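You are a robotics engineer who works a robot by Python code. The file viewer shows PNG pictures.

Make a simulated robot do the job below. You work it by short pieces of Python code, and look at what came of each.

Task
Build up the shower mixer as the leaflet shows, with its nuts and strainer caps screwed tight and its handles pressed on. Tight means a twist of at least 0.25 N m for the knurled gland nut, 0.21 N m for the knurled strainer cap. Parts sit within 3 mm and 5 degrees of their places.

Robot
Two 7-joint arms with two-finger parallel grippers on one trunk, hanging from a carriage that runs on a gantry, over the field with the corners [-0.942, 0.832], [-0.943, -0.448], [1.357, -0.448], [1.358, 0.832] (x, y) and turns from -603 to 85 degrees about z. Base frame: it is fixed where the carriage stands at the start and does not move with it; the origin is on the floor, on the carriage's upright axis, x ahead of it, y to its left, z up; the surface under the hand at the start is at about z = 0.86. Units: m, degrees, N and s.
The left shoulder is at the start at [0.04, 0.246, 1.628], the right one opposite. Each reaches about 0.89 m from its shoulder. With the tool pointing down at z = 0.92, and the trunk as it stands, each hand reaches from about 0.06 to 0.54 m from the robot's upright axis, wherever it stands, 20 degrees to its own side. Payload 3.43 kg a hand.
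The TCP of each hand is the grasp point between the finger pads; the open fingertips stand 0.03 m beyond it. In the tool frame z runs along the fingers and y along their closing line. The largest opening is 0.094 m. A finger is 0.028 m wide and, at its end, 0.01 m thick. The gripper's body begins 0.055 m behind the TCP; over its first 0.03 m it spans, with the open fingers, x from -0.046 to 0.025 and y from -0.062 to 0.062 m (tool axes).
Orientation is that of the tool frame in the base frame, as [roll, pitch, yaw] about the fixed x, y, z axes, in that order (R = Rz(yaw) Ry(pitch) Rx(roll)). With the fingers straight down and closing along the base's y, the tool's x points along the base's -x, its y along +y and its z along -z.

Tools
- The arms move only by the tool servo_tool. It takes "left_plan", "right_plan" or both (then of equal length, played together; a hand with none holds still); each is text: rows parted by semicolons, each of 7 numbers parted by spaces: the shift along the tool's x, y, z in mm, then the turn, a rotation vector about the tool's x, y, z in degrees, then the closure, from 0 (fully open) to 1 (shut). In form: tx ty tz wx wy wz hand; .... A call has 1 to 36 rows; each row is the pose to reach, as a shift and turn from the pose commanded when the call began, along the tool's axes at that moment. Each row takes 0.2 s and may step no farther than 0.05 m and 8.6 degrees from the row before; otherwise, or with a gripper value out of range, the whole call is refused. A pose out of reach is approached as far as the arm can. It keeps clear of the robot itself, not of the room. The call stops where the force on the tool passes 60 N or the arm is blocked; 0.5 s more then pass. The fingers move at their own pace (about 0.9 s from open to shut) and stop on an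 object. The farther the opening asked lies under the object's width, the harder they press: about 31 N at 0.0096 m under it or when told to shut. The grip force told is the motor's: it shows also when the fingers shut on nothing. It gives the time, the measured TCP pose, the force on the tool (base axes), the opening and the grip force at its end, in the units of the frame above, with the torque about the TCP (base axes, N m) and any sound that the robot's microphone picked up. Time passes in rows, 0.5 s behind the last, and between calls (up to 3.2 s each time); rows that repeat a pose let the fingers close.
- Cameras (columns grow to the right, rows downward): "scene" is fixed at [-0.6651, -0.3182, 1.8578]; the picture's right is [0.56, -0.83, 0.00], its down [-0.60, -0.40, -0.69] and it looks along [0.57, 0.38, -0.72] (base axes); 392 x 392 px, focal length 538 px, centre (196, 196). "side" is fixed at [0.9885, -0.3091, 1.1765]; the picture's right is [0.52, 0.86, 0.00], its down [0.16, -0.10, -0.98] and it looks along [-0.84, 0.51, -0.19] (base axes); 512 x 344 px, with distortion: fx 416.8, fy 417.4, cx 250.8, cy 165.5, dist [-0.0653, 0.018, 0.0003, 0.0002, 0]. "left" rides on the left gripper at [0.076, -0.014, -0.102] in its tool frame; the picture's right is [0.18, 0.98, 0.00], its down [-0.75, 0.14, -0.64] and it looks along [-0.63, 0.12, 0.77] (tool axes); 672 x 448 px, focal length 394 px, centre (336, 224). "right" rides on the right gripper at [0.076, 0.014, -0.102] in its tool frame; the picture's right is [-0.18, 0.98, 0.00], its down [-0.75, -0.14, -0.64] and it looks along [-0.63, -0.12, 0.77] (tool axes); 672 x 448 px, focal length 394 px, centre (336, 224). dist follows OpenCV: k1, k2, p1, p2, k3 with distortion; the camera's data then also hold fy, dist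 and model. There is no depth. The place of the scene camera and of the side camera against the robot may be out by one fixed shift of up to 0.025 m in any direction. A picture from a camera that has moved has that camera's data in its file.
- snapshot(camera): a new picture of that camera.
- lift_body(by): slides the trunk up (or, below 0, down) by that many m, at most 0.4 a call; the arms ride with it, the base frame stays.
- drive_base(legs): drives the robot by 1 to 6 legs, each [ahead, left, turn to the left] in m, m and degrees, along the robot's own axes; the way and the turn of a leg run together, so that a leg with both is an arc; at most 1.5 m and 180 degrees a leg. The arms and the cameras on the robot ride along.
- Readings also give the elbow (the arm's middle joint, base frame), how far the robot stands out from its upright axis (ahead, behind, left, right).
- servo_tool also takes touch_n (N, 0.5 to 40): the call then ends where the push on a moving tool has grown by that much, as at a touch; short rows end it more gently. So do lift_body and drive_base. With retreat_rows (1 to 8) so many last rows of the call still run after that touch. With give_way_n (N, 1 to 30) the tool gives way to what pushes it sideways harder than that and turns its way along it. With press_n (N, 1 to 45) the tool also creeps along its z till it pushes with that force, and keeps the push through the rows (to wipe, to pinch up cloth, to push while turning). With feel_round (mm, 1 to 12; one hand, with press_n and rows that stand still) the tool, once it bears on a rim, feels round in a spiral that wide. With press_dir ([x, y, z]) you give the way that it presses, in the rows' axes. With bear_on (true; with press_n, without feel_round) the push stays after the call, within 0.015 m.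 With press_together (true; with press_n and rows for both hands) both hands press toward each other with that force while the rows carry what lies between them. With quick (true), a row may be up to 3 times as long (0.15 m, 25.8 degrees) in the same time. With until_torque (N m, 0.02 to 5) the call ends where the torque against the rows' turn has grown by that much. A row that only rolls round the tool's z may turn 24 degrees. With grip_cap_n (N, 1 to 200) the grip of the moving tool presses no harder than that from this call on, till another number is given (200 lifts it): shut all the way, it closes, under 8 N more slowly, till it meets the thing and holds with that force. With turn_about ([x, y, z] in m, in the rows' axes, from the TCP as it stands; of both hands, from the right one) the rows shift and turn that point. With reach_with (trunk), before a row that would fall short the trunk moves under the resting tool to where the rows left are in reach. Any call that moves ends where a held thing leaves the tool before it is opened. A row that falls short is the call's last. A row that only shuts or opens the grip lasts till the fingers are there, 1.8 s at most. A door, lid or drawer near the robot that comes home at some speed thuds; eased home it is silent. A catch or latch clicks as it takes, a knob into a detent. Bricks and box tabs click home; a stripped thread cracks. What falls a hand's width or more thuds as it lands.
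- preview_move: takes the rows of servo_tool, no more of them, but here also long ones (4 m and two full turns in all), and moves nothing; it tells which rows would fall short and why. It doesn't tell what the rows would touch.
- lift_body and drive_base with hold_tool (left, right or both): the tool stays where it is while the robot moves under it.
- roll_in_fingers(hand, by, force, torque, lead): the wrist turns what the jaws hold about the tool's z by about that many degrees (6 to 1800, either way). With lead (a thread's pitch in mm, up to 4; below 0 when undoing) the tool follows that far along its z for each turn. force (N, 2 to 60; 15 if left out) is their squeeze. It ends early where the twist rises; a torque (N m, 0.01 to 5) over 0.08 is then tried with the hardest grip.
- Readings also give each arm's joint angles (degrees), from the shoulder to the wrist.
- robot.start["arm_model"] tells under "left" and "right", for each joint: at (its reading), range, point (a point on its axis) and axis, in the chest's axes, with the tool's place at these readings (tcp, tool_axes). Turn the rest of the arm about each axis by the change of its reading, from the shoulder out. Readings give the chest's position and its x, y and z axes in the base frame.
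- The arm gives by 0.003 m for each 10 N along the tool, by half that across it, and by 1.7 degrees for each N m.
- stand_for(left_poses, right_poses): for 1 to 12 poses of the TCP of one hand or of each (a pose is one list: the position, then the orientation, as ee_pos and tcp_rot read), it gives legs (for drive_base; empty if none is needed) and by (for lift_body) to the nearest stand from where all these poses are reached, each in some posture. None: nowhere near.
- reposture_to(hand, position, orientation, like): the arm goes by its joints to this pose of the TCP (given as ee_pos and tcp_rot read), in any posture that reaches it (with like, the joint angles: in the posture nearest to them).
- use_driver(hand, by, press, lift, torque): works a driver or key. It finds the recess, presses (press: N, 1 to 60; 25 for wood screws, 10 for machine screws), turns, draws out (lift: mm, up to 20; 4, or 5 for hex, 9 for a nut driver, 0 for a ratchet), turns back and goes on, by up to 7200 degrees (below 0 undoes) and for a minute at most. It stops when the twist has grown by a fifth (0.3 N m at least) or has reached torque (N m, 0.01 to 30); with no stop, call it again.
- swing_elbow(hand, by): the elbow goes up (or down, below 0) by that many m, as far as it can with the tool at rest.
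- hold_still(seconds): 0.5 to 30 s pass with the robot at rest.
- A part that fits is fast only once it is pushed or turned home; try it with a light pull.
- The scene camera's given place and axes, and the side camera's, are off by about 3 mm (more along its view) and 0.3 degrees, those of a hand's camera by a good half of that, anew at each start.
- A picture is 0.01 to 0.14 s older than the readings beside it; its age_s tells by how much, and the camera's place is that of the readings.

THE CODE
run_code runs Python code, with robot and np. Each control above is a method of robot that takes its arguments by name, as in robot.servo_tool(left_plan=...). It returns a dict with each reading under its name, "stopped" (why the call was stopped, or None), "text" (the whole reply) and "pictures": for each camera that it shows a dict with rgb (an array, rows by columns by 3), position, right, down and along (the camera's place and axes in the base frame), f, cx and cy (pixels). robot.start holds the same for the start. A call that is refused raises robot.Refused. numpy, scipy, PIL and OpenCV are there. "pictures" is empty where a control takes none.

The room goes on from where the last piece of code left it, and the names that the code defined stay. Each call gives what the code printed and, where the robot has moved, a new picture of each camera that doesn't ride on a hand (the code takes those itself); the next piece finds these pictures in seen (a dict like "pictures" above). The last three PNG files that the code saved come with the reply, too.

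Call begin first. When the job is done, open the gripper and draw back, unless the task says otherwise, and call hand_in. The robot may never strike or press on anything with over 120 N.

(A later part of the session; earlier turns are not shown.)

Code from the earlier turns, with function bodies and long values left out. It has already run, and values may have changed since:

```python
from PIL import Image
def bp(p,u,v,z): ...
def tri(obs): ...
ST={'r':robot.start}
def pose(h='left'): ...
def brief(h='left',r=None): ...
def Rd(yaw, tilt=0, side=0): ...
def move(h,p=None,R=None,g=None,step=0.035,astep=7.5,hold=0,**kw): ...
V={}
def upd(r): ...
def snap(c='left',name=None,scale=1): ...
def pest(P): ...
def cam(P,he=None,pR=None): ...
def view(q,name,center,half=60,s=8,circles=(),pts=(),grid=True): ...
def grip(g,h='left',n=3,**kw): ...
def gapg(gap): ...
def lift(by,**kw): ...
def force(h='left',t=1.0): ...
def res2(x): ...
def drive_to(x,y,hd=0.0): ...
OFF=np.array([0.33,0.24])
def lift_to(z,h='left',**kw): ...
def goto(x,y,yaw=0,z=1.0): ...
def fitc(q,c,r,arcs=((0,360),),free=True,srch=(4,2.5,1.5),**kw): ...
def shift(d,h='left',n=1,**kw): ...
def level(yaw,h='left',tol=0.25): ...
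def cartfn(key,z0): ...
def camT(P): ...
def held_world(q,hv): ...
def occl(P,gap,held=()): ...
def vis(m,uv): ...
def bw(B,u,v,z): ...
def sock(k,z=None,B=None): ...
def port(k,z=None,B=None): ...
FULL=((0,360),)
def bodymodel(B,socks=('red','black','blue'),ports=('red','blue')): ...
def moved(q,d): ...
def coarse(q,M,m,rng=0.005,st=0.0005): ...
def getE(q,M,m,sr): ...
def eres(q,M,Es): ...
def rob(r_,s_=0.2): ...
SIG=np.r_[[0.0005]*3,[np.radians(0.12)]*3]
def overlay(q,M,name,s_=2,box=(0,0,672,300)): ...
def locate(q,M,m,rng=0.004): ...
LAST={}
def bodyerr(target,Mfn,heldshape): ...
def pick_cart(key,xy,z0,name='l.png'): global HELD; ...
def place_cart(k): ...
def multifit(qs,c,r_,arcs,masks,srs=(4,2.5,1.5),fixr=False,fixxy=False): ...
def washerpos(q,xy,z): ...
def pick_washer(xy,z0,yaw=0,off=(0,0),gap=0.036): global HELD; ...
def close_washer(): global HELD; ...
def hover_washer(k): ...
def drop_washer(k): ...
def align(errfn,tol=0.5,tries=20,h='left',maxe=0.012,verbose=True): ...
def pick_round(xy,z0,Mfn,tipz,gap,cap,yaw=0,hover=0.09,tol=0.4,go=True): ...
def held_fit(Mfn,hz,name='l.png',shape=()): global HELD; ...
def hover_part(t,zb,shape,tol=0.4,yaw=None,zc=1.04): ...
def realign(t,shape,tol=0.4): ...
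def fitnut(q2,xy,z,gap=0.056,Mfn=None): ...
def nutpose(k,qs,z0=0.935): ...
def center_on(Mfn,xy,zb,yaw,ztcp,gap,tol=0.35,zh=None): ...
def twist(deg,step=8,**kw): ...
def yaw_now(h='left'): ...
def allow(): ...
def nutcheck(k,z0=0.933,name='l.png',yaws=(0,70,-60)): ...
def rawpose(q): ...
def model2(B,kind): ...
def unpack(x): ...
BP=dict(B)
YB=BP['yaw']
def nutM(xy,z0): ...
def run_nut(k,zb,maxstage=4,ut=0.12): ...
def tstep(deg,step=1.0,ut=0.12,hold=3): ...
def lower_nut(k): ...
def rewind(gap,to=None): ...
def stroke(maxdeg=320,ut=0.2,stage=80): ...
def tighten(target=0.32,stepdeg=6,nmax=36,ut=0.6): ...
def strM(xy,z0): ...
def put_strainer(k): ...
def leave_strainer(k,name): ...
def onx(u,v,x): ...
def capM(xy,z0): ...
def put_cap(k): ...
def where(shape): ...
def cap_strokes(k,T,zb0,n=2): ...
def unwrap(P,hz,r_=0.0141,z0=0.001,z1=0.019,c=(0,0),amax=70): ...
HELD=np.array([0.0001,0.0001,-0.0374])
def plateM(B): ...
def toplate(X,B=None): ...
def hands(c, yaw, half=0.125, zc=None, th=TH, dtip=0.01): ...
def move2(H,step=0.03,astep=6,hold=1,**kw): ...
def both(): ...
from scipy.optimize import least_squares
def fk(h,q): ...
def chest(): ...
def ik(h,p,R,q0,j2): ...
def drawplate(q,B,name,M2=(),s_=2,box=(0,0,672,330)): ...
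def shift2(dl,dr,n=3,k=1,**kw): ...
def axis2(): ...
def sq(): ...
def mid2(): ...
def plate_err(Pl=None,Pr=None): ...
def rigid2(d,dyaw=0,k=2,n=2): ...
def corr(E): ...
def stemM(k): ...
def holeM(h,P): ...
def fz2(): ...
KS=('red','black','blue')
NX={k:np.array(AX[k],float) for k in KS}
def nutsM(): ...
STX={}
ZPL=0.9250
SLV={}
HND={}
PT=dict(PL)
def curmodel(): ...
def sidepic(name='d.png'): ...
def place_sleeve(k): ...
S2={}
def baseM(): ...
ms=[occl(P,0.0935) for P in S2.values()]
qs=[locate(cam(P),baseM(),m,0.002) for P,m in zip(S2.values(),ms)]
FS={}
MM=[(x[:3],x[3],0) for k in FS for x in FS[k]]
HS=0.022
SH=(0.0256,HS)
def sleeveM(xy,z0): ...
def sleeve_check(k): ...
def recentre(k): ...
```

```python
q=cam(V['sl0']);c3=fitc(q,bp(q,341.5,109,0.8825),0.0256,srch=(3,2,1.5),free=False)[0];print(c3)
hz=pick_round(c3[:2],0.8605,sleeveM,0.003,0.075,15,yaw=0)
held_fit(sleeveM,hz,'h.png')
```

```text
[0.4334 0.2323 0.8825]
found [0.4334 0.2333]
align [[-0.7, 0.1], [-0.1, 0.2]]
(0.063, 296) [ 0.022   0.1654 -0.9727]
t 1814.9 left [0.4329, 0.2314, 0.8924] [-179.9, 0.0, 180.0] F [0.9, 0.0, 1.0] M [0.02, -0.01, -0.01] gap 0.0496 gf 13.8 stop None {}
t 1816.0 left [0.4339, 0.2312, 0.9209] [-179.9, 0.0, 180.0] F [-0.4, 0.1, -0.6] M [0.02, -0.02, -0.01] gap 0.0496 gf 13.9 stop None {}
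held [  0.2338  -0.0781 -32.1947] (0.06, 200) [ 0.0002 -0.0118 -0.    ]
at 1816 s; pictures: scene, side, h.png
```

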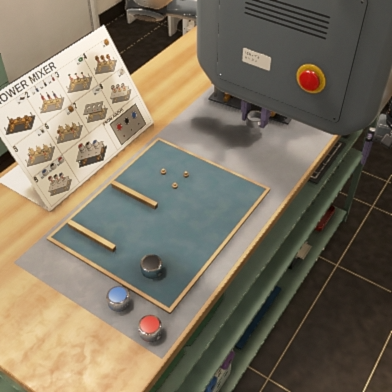

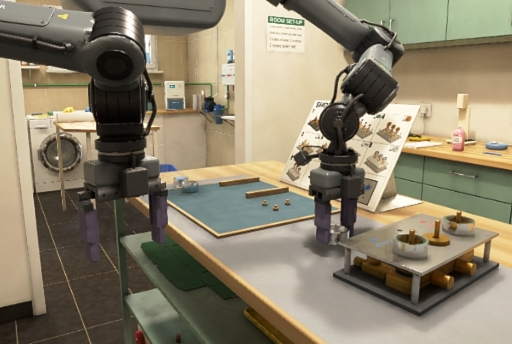

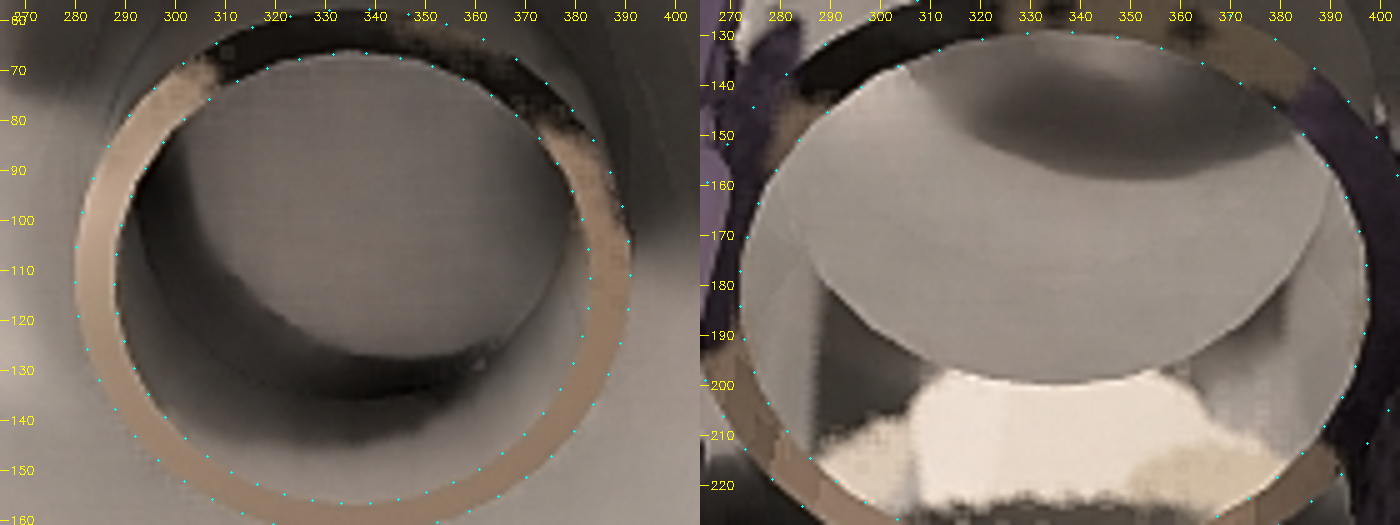

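```python
place_sleeve('black')
```

```text
align [[-0.8, -2.1], [0.9, 0.8], [0.2, 0.4]]
[ 0.2115  0.1538 -0.8094] (0.07, 581) [0.5972 0.3004 0.9667] [0.5974 0.3008]
align [[-0.3, 0.1]]
[1.4943 1.182  0.1544] (0.062, 515) [0.5978 0.3007 0.9363] [0.5974 0.3008]
  >> stopped: the force on the tool changed by as much as was asked; the commanded pose is now the measured one
t 1827.8 left [0.5969, 0.3005, 0.9572] [-180.0, 0.0, -173.9] F [0.5, 0.1, 0.4] M [0.0, -0.02, 0.01] gap 0.0496 gf 13.5 stop the force on the tool changed by as much as was asked; the commanded pose is now the measured one {}
(0.057, 535) [0.5984 0.3006 0.9253]
t 1828.9 left [0.5967, 0.3004, 0.9572] [-180.0, 0.0, -173.9] F [-0.6, -0.1, 0.3] M [-0.02, 0.01, 0.0] gap 0.0618 gf 0.1 stop None {}
black outer [ 0.96 -0.2 ] 118 inner [ 0.96 -0.24] 115 (0.061, 481)
at 1834 s; pictures: scene, side, l.png, d.png
```

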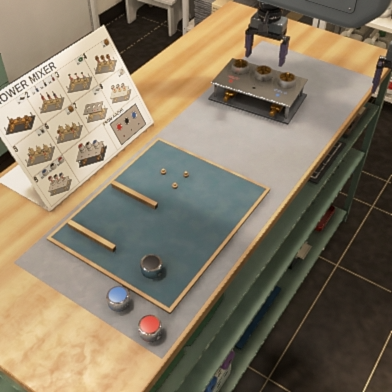

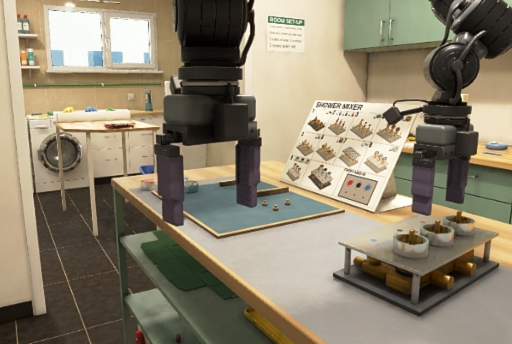

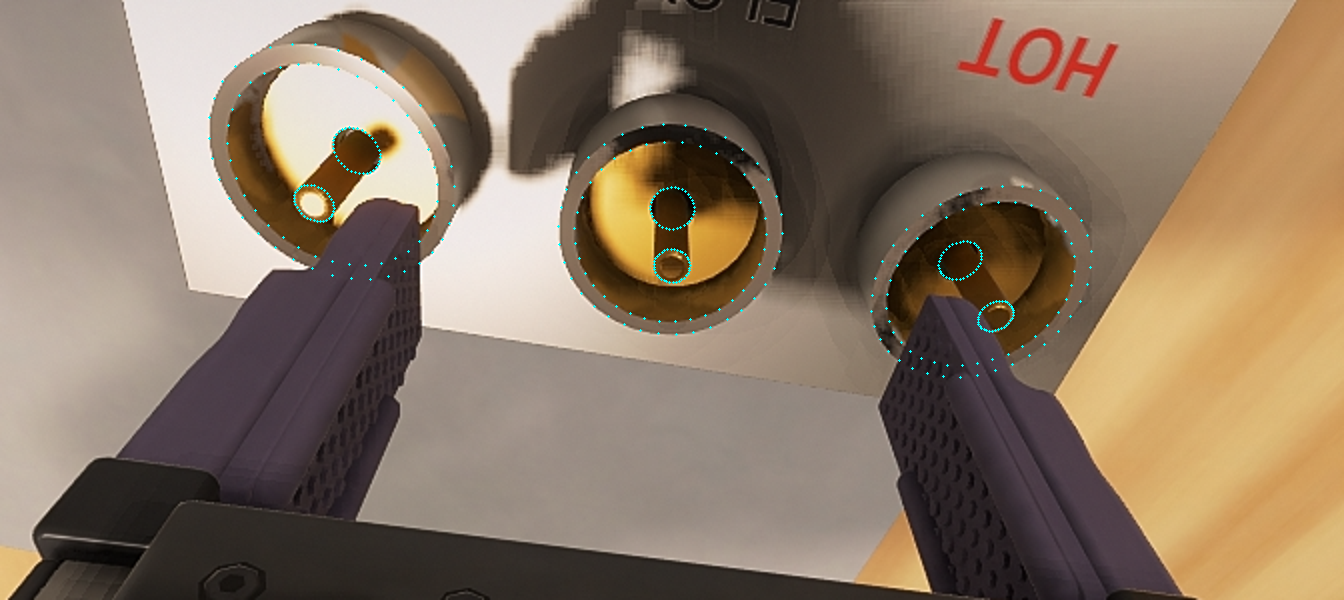

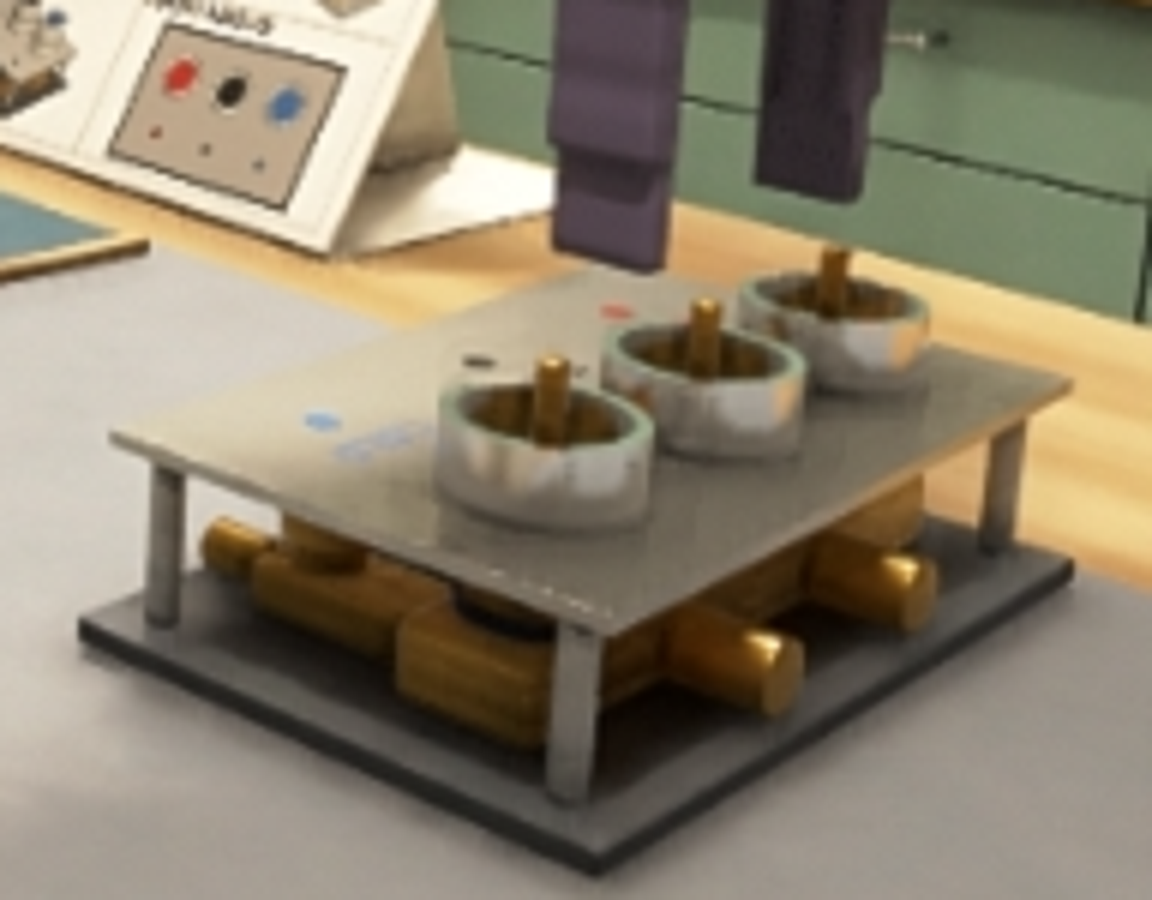

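```python
HDG=[0.0]
def goto(x,y,yaw=0,z=1.0):
    if pose()[0][2]<z-0.005: lift_to(z)
    a=np.radians(HDG[0]);o=np.array([[np.cos(a),-np.sin(a)],[np.sin(a),np.cos(a)]])@np.array(OFF[:2])
    hd=ST['r']['robot x, y, heading'][2];tx,ty=x-o[0],y-o[1]
    if abs(hd-HDG[0])>5:
        if HDG[0]>hd:   # go first, then turn; on the way back turn first
            drive_to(tx,ty,hd);upd(robot.drive_base(legs=[[0,0,float(HDG[0]-ST['r']['robot x, y, heading'][2])]]))
        else: upd(robot.drive_base(legs=[[0,0,float(HDG[0]-hd)]]))
    drive_to(tx,ty,HDG[0])
    return move('left',[x,y,z],Rd(yaw),hold=1)
lift_to(1.045);move('left',None,Rd(0))
HDG[0]=45.0
HV={}
goto(-0.2,0.14,45,1.045);brief();print(ST['r']['robot x, y, heading'],ST['r']['left_joint angles'])
HV['a']=snap('left','l0.png',2)
```

```text
t 1843.7 left [-0.1986, 0.1412, 1.0456] [-180.0, 0.0, -135.0] F [-0.4, 0.1, 0.4] M [-0.04, 0.0, 0.02] gap 0.0938 gf 0.1 stop None {}
[-0.2606, -0.2649, 44.9] [35.6, 49.1, -69.4, 106.3, -74.8, -37.9, 135.3]
at 1844 s; pictures: scene, side, l0.png
```

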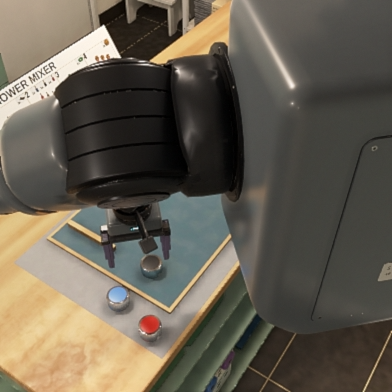

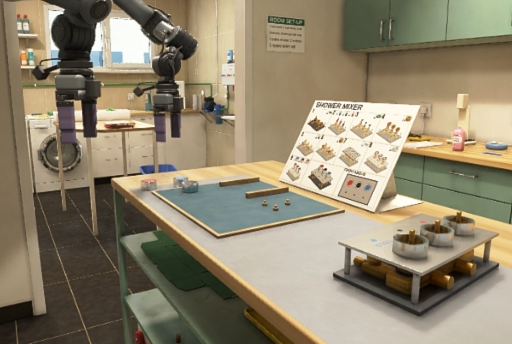

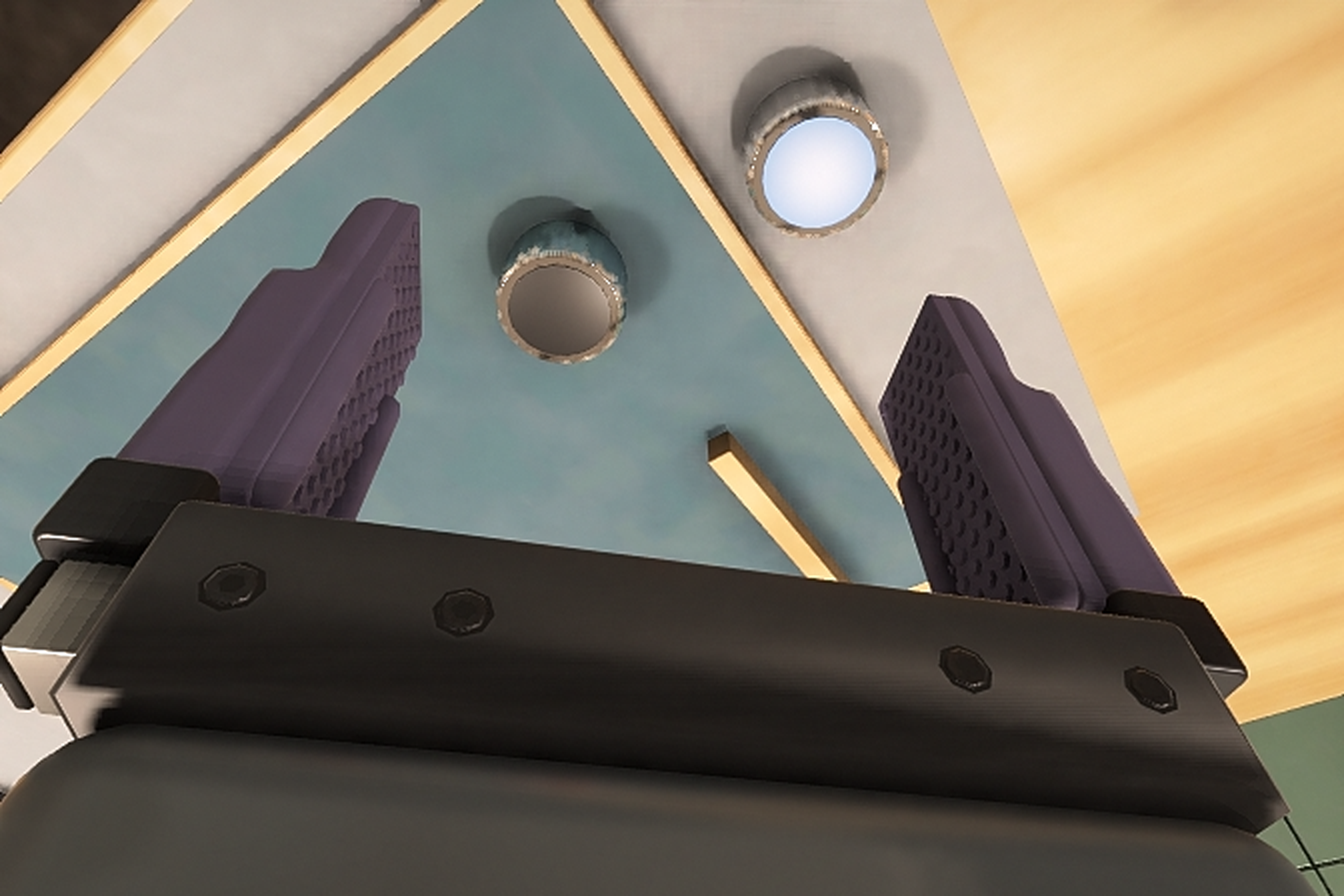

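```python
q=cam(HV['a']);HP={'black':bp(q,280,156,0.895)[:2],'blue':bp(q,409,86,0.888)[:2]};print(HP)
for nm,(x,y,z,yw) in dict(b=(-0.27,0.09,1.03,45),c=(-0.25,0.09,0.97,45),d=(-0.225,0.175,0.97,45),e=(-0.20,0.10,0.98,45),f=(-0.29,0.14,0.98,45),g=(-0.15,0.165,0.98,45),h=(-0.19,0.19,0.98,45)).items():
    move('left',[x,y,z],Rd(yw),hold=1);HV[nm]=snap('left')
Image.fromarray(np.vstack([np.hstack([HV[k]['rgb'][:280] for k in ks]) for ks in('bc','de','fg','ha')])).save('l.png')
brief();print(ST['r']['left_joint angles'])
```

```text
{'black': array([-0.1259,  0.1761]), 'blue': array([-0.2285,  0.1858])}
t 1851.6 left [-0.1893, 0.1934, 0.9811] [-179.8, 0.3, -135.0] F [-0.3, 0.3, 0.1] M [0.02, 0.01, -0.01] gap 0.0938 gf 0.1 stop None {}
[33.8, 45.7, -69.5, 88.6, -62.4, -34.7, 116.6]
at 1852 s; pictures: scene, side, l.png
```

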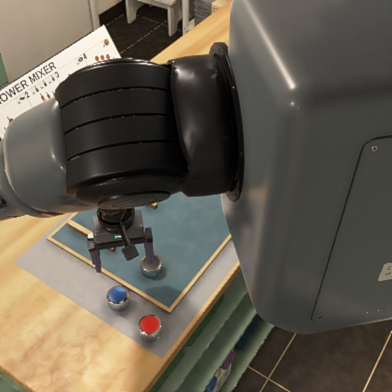

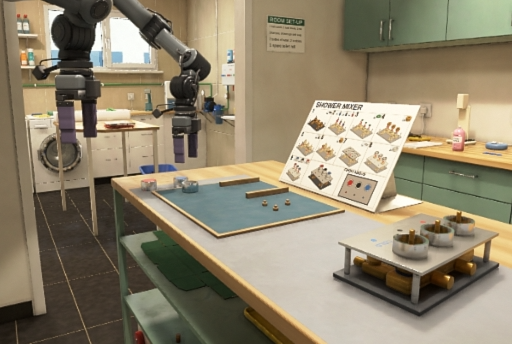

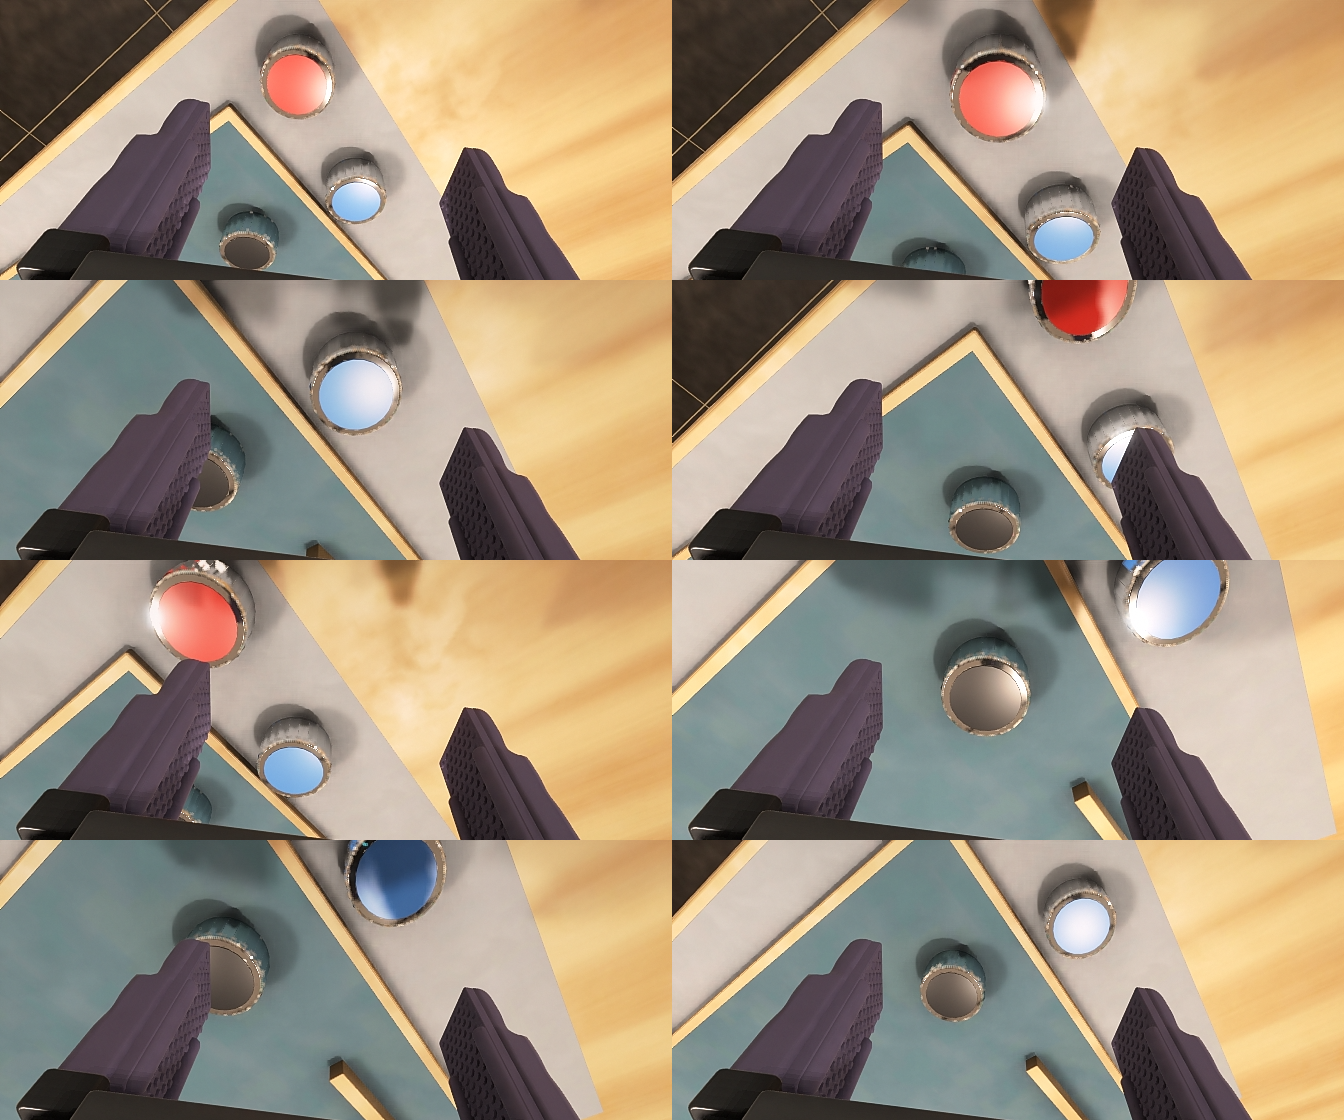

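```python
print(SIG)
keys=list(HV);qs={k:cam(HV[k]) for k in keys};ms={k:occl(HV[k],0.0937) for k in keys}
X={'red':tri([(qs['b'],297,84),(qs['c'],326,98),(qs['f'],199,60)]) if False else None}
def tri2(obs):
    A=np.zeros((3,3));b=np.zeros(3)
    for q,u,v in obs:
        d=np.array(q['along'])+np.array(q['right'])*(u-q['cx'])/q['f']+np.array(q['down'])*(v-q['cy'])/q['f'];d/=np.linalg.norm(d)
        Mx=np.eye(3)-np.outer(d,d);A+=Mx;b+=Mx@np.array(q['position'])
    return np.linalg.solve(A,b)
X={'red':tri2([(qs['b'],297,84),(qs['c'],326,98),(qs['f'],199,60)]),
   'blue':tri2([(qs['b'],356,200),(qs['c'],391,238),(qs['d'],355,114),(qs['f'],294,210),(qs['g'],507,38),(qs['a'],409,86)]),
   'black':tri2([(qs['e'],313,249),(qs['g'],313,138),(qs['a'],280,156)])}
print(X)
rd=np.linalg.norm(bp(qs['d'],319,114,X['blue'][2])-bp(qs['d'],392,114,X['blue'][2]))/2;print(rd)
D={k:np.zeros(6) for k in keys}
for sr in(3,2,1.5):
    Es={k:getE(moved(qs[k],D[k]),[(X[c],rd,FULL) for c in KS],ms[k],sr) for k in keys}
    def f(y):
        M=[(y[3*i:3*i+3],y[9],FULL) for i in range(3)];out=[]
        for j,k in enumerate(keys):
            d=y[10+6*j:16+6*j];out+=[rob(eres(moved(qs[k],d),M,Es[k])),d/SIG]
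        return np.concatenate(out)
    y=least_squares(f,np.r_[np.concatenate([X[c] for c in KS]),rd,np.concatenate([D[k] for k in keys])],x_scale=1e-3,max_nfev=25).x
    X={c:y[3*i:3*i+3] for i,c in enumerate(KS)};rd=y[9];D={k:y[10+6*j:16+6*j] for j,k in enumerate(keys)}
print(X,rd);print({k:(D[k][:3]*1000).round(1).tolist() for k in keys})
ims=[]
for k,c,z0 in(('c','red',0.8605),('d','blue',0.8605),('c','blue',0.8605),('e','black',0.868)):
    q=moved(qs[k],D[k]);ims.append(view(q,None,X[c]-[0,0,0.01],half=70,s=5,circles=[(X[c],rd),(X[c]-[0,0,0.002],0.0222,(255,0,255)),(np.r_[X[c][:2],z0],0.0222,(255,255,0))]))
Image.fromarray(np.vstack([np.hstack(ims[:2]),np.hstack(ims[2:])])).save('l.png')
```

```text
[0.0005 0.0005 0.0005 0.0021 0.0021 0.0021]
{'red': array([-0.2466,  0.0879,  0.8844]), 'blue': array([-0.2285,  0.1866,  0.8864]), 'black': array([-0.1271,  0.1746,  0.897 ])}
0.018654221424988866
{'red': array([-0.2464,  0.0887,  0.8872]), 'black': array([-0.1262,  0.1758,  0.8957]), 'blue': array([-0.2283,  0.1873,  0.8879])} 0.018902631236027943
{'a': [0.1, 0.2, -0.2], 'b': [-0.9, 0.4, -0.1], 'c': [0.6, -0.0, 0.7], 'd': [0.5, -0.1, 0.5], 'e': [0.2, -0.2, -0.7], 'f': [-0.2, -0.3, -0.0], 'g': [-0.2, 0.5, -0.1], 'h': [0.0, -0.5, 0.0]}
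at 1852 s; pictures: l.png
```

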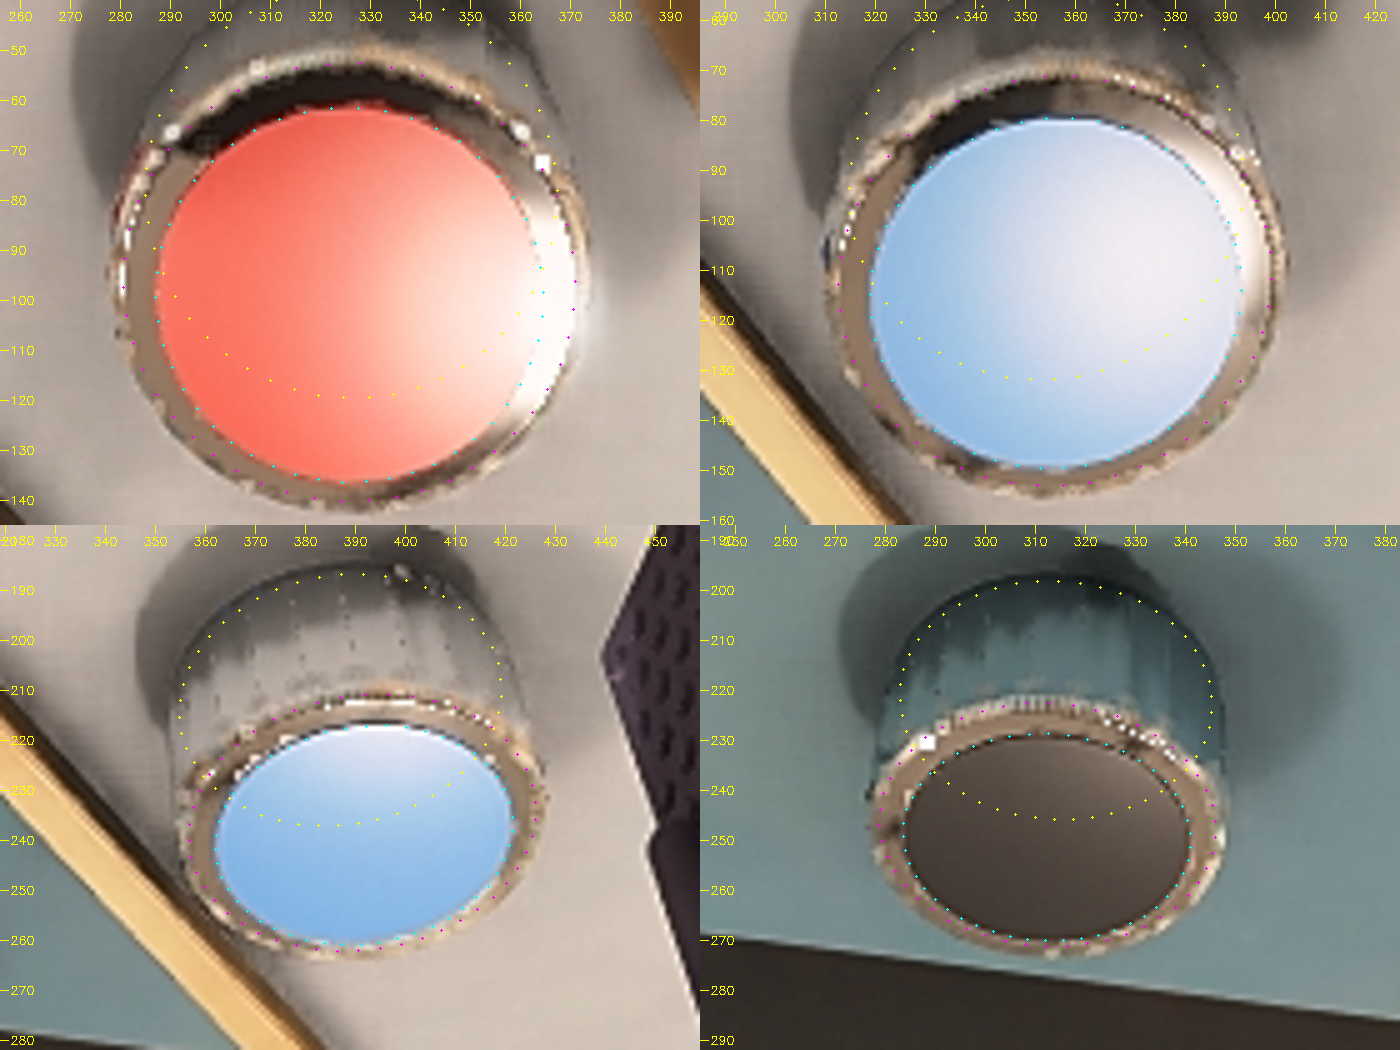

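```python
HH=0.0272;RD=0.0189;HSH=(0.024,HH)
def handleM(xy,z0): return [(np.r_[xy,z0+HH],RD,FULL)]
HDG[0]=25.0
lift_to(1.03)
hz=pick_round(X['red'][:2],0.8603,handleM,0.008,0.068,200,yaw=25);print(hz)
held_fit(handleM,hz,'h.png')
P=snap('left','l.png',2);qt=camT(P)
for dz in(-0.001,0,0.001): print(dz,fitc(qt,np.r_[HELD[:2],hz+HH+dz],RD,srch=(3,2,1.5)))
print(ST['r']['left_joint angles'])
```

```text
found [-0.2464  0.0887]
align [[-0.3, -1.8], [-0.4, 1.1], [0.6, 0.1], [0.6, 0.1], [-0.5, -0.6], [-0.5, -0.6], [-0.5, -0.6], [0.4, 0.1]]
(0.072, 128) [ 0.7777 -0.551  -0.4923]
t 1870.2 left [-0.2456, 0.088, 0.8984] [180.0, 0.0, -155.1] F [0.0, -0.7, -0.2] M [-0.01, 0.0, 0.01] gap 0.0455 gf 31.2 stop None {}
t 1871.3 left [-0.247, 0.088, 0.9291] [180.0, 0.0, -155.1] F [-0.7, -0.5, -0.1] M [-0.03, -0.02, 0.02] gap 0.0455 gf 31.3 stop None {}
-0.0379201712396654
held [ -0.5408   0.0211 -36.9919] (0.107, 102) [-0.0009  0.0329 -0.    ]
-0.001 (array([ 0.0008,  0.0003, -0.0117]), np.float64(0.01926755824507573), 0.08162655238767684, 120)
0 (array([ 0.0001,  0.0001, -0.0107]), np.float64(0.01910018031456966), 0.08570431086947494, 120)
0.001 (array([-0.0006, -0.    , -0.0097]), np.float64(0.018936502935781224), 0.08859282150982216, 120)
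[31.9, 45.2, -71.9, 95.9, -63.3, -39.6, 123.8]
at 1871 s; pictures: scene, side, h.png, l.png
```

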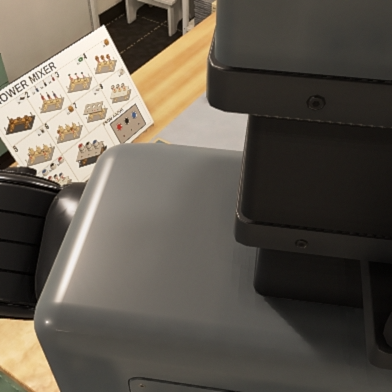

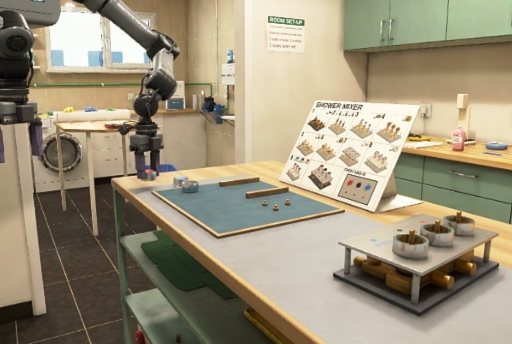

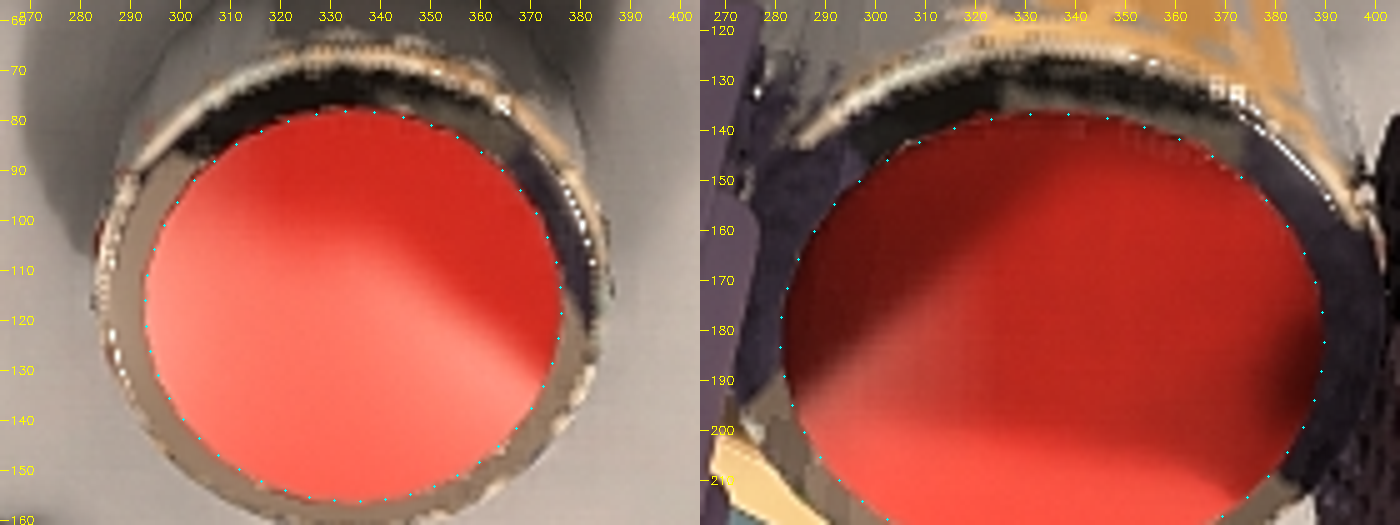

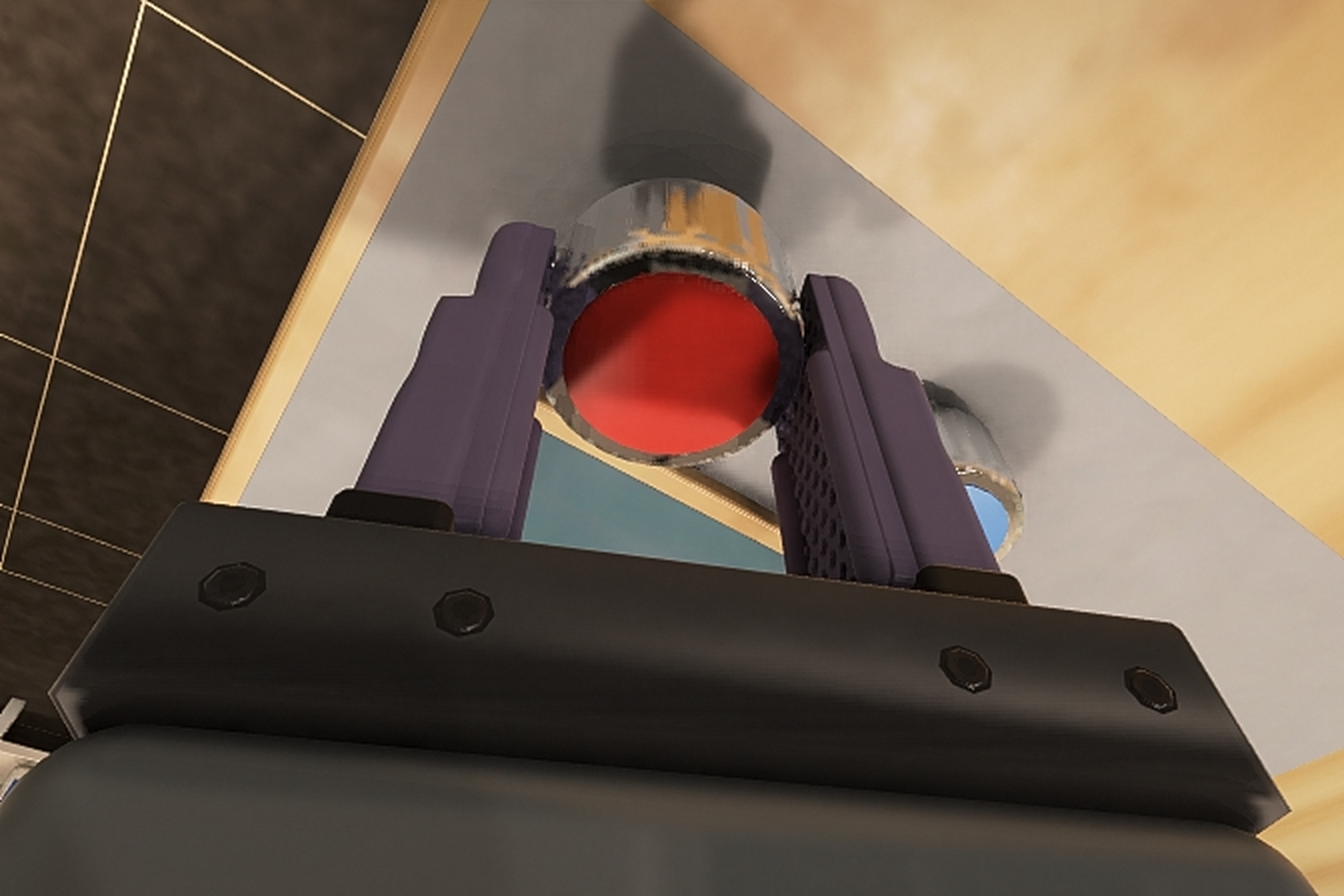

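```python
HELD=np.array([-0.0003,0.0001,-0.0375])
lift_to(1.045);HDG[0]=0.0
upd(robot.drive_base(legs=[[0.25,0,0]]))
upd(robot.drive_base(legs=[[0,0,float(-ST['r']['robot x, y, heading'][2])]]))
q2=hover_part(STX['red'][:2],0.9675,HSH,tol=0.3,zc=1.045)
qt=camT(snap('left'));print(fitc(qt,np.r_[HELD[:2],-0.0102],RD,srch=(3,2,1.5)))
brief();sidepic()
```

```text
align [[-0.5, 1.1], [0.0, -0.7], [0.7, -0.3], [0.4, 0.7], [-0.0, -0.9], [-0.0, -0.7], [0.1, 0.9], [0.8, -0.1], [-0.5, 0.2], [-0.6, 0.3], [-0.5, 0.2], [0.9, -0.1], [1.0, -0.1], [-0.5, 0.2], [-0.4, 0.2]]
[-0.3594 -0.7205  0.0935] (0.068, 555) [0.5892 0.3746 0.9664] [0.5888 0.3749]
(array([-0.0003,  0.    , -0.0102]), np.float64(0.018904350165313603), 0.08419936712819598, 119)
t 1891.0 left [0.5901, 0.3747, 1.0033] [-179.9, 0.0, -173.8] F [-0.4, 0.3, -1.0] M [0.03, 0.0, 0.02] gap 0.0455 gf 30.8 stop None {}
at 1891 s; pictures: scene, side, l.png, d.png
```

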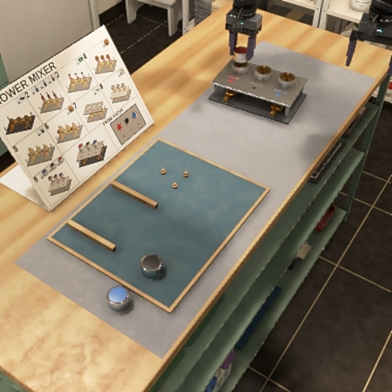

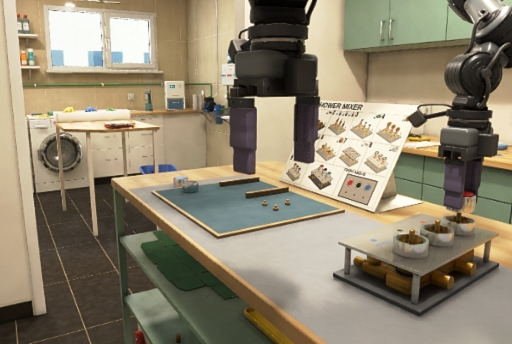

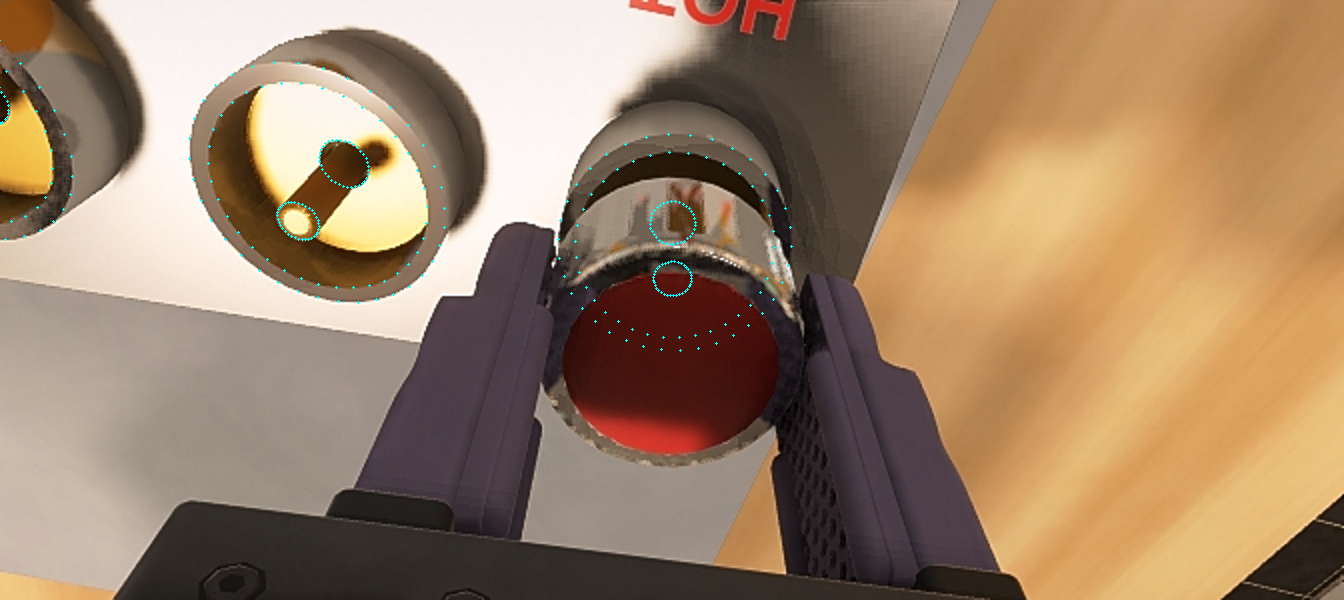

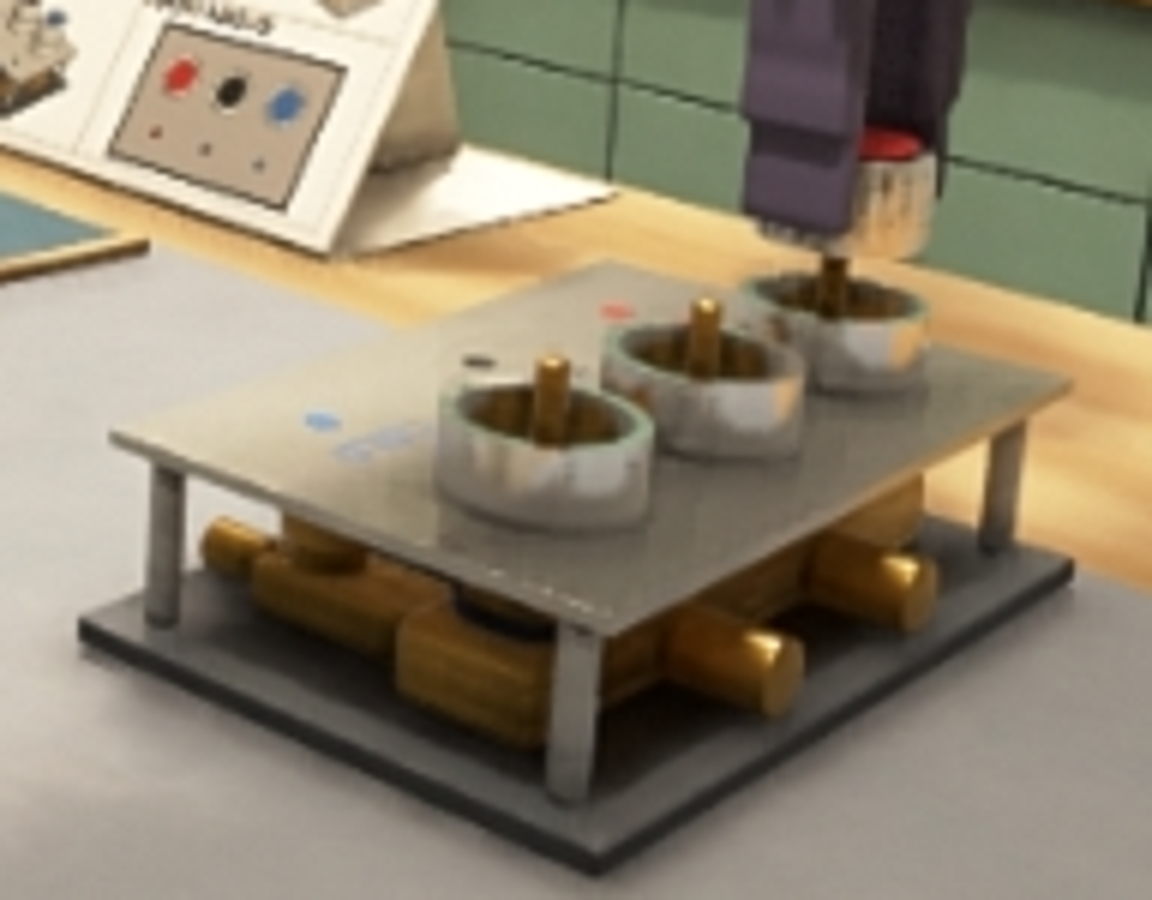

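```python
r=lift(-0.019,touch_n=4);brief()
q2=where(HSH);print(force())
qt=camT(snap('left'));print(fitc(qt,np.r_[HELD[:2],-0.0102],RD,srch=(3,2,1.5)))
sidepic()
```

```text
>> heard: snap | stopped: the force on the tool changed by as much as was asked; the commanded pose is now the measured one
t 1893.3 left [0.5899, 0.3749, 0.9848] [-179.9, 0.0, -173.8] F [-0.6, 0.3, 1.7] M [0.01, 0.0, -0.02] gap 0.0455 gf 30.3 stop the force on the tool changed by as much as was asked; the commanded pose is now the measured one {'heard': 'snap'}
(0.059, 378) [0.5893 0.3749 0.9481]
(array([-0.7, -0.1,  0. ]), array([-0.01,  0.02,  0.01]))
(array([-0.0004,  0.    , -0.0102]), np.float64(0.018907454382301132), 0.08273811642052833, 120)
at 1894 s; pictures: scene, side, d.png
```

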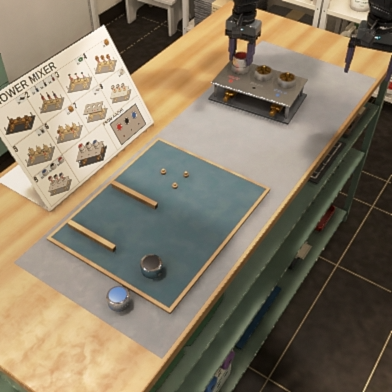

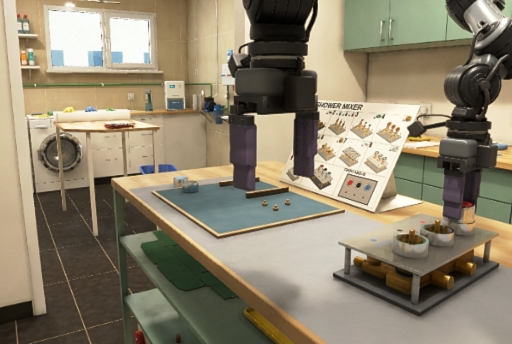

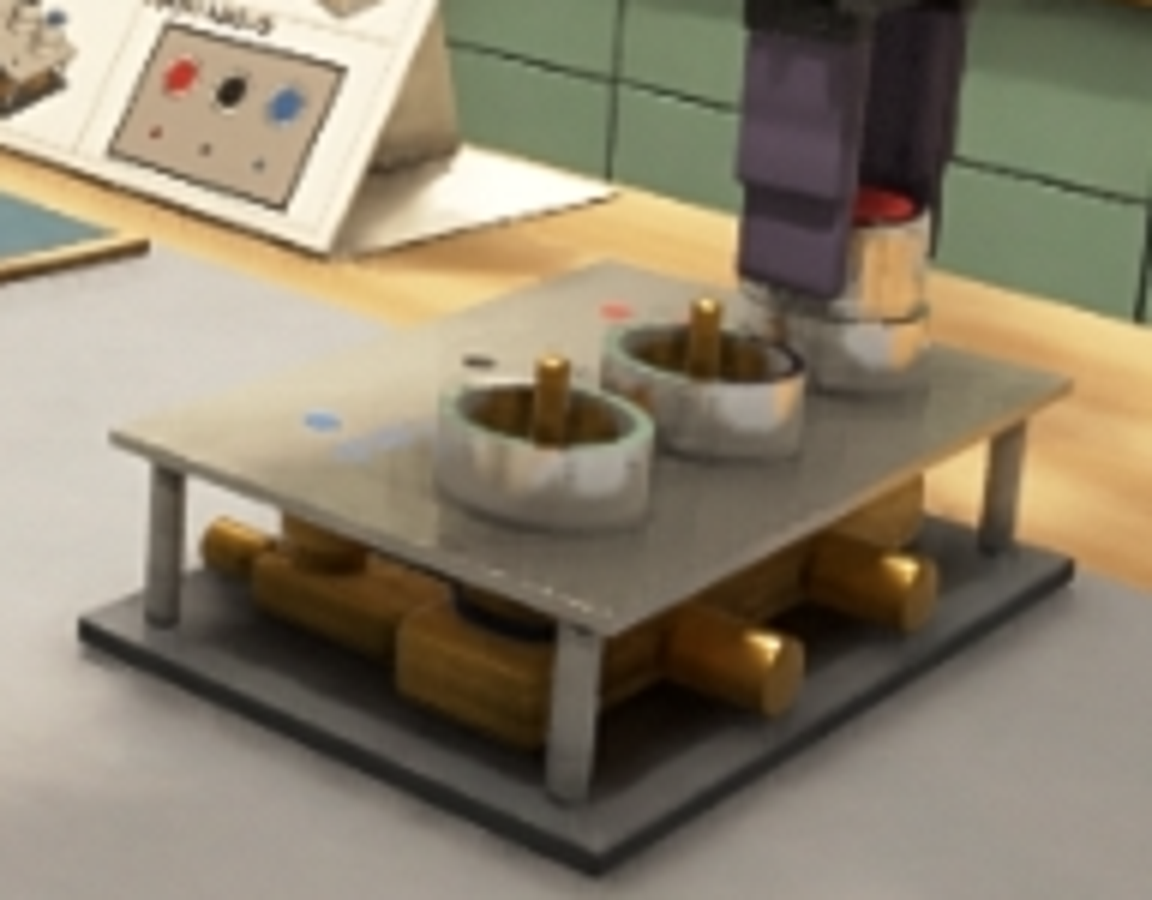

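```python
def press_pull(fp=15,pull=4):
    for i in range(10):
        r=lift(-0.001);F,_=force('left',0.5);print('press',F,pose()[0][2])
        if F[2]>fp: break
    q2=where(HSH)
    n=i+1
    for i in range(n+5):
        r=lift(0.001 if i<n-1 else 0.0005);F,_=force('left',0.5);print('up',F,pose()[0][2])
        if F[2]<-pull: break
    q2=where(HSH)
    return F
F=press_pull()
```

```text
press [-1.1  0.   3.5] 0.9848
press [-2.1 -0.2  5.1] 0.9848
press [-2.2  0.1  8.7] 0.9848
press [-2.8 -0.1 11.2] 0.9848
press [-2.7 -1.  15.1] 0.9848
(0.06, 380) [0.5894 0.3749 0.9481]
up [-2.8  0.2 11.6] 0.9848
up [-2.  -0.6  9.5] 0.9848
up [-1.4  0.1  6.2] 0.9848
up [-1.4 -0.3  3. ] 0.9848
up [-0.6 -0.5  2.6] 0.9848
up [0.4 0.2 0. ] 0.9848
up [-0.4  0.3 -0.4] 0.9848
up [ 0.9 -0.1 -3.5] 0.9848
up [ 0.9  0.6 -3.9] 0.9848
up [ 1.9  0.6 -7. ] 0.9848
(0.056, 379) [0.5894 0.3749 0.9481]
at 1911 s; pictures: scene, side
```

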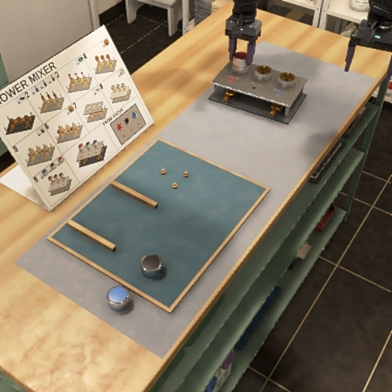

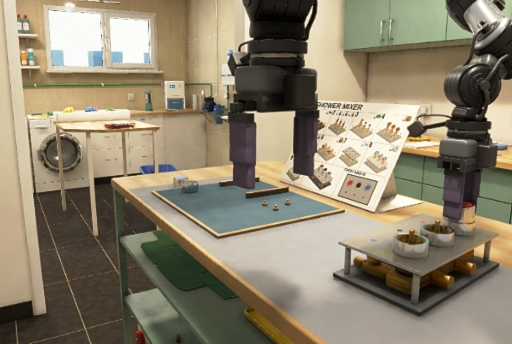

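```python
def release_handle(k):
    for i in range(4):
        F,_=force('left',0.5)
        if abs(F[2])<1.5: break
        lift(float(np.clip(F[2]*0.0003,-0.003,0.003)))
    grip(gapg(0.058));brief()
    lift(0.05,touch_n=5);grip(0.0)
    P=snap('left');m=occl(P,ST['r']['left_finger_gap'],[])
    HND[k]=[(np.r_[SLV[k],ZPL+HS],0.0256,((-50,50),))]
    q=locate(cam(P),curmodel(),m,0.002)
    c,r_,e,n=fitc(q,np.r_[STX[k][:2],0.9481+HH],RD,srch=(3,2,1.5));print(k,'disc',((c[:2]-NX[k])*1000).round(2),r_,e,n,q['fit'])
    HND[k].append((c,RD,FULL))
    overlay(q,curmodel(),'l.png');sidepic()
release_handle('red')
```

```text
t 1913.3 left [0.59, 0.3749, 0.9848] [-179.8, 0.1, -173.7] F [0.3, 0.6, 0.8] M [0.03, 0.0, -0.01] gap 0.0586 gf 0.1 stop None {}
red disc [ 0.03 -0.3 ] 0.018972443468808536 0.062376206598943953 120 (0.088, 448)
at 1919 s; pictures: scene, side, l.png, d.png
```

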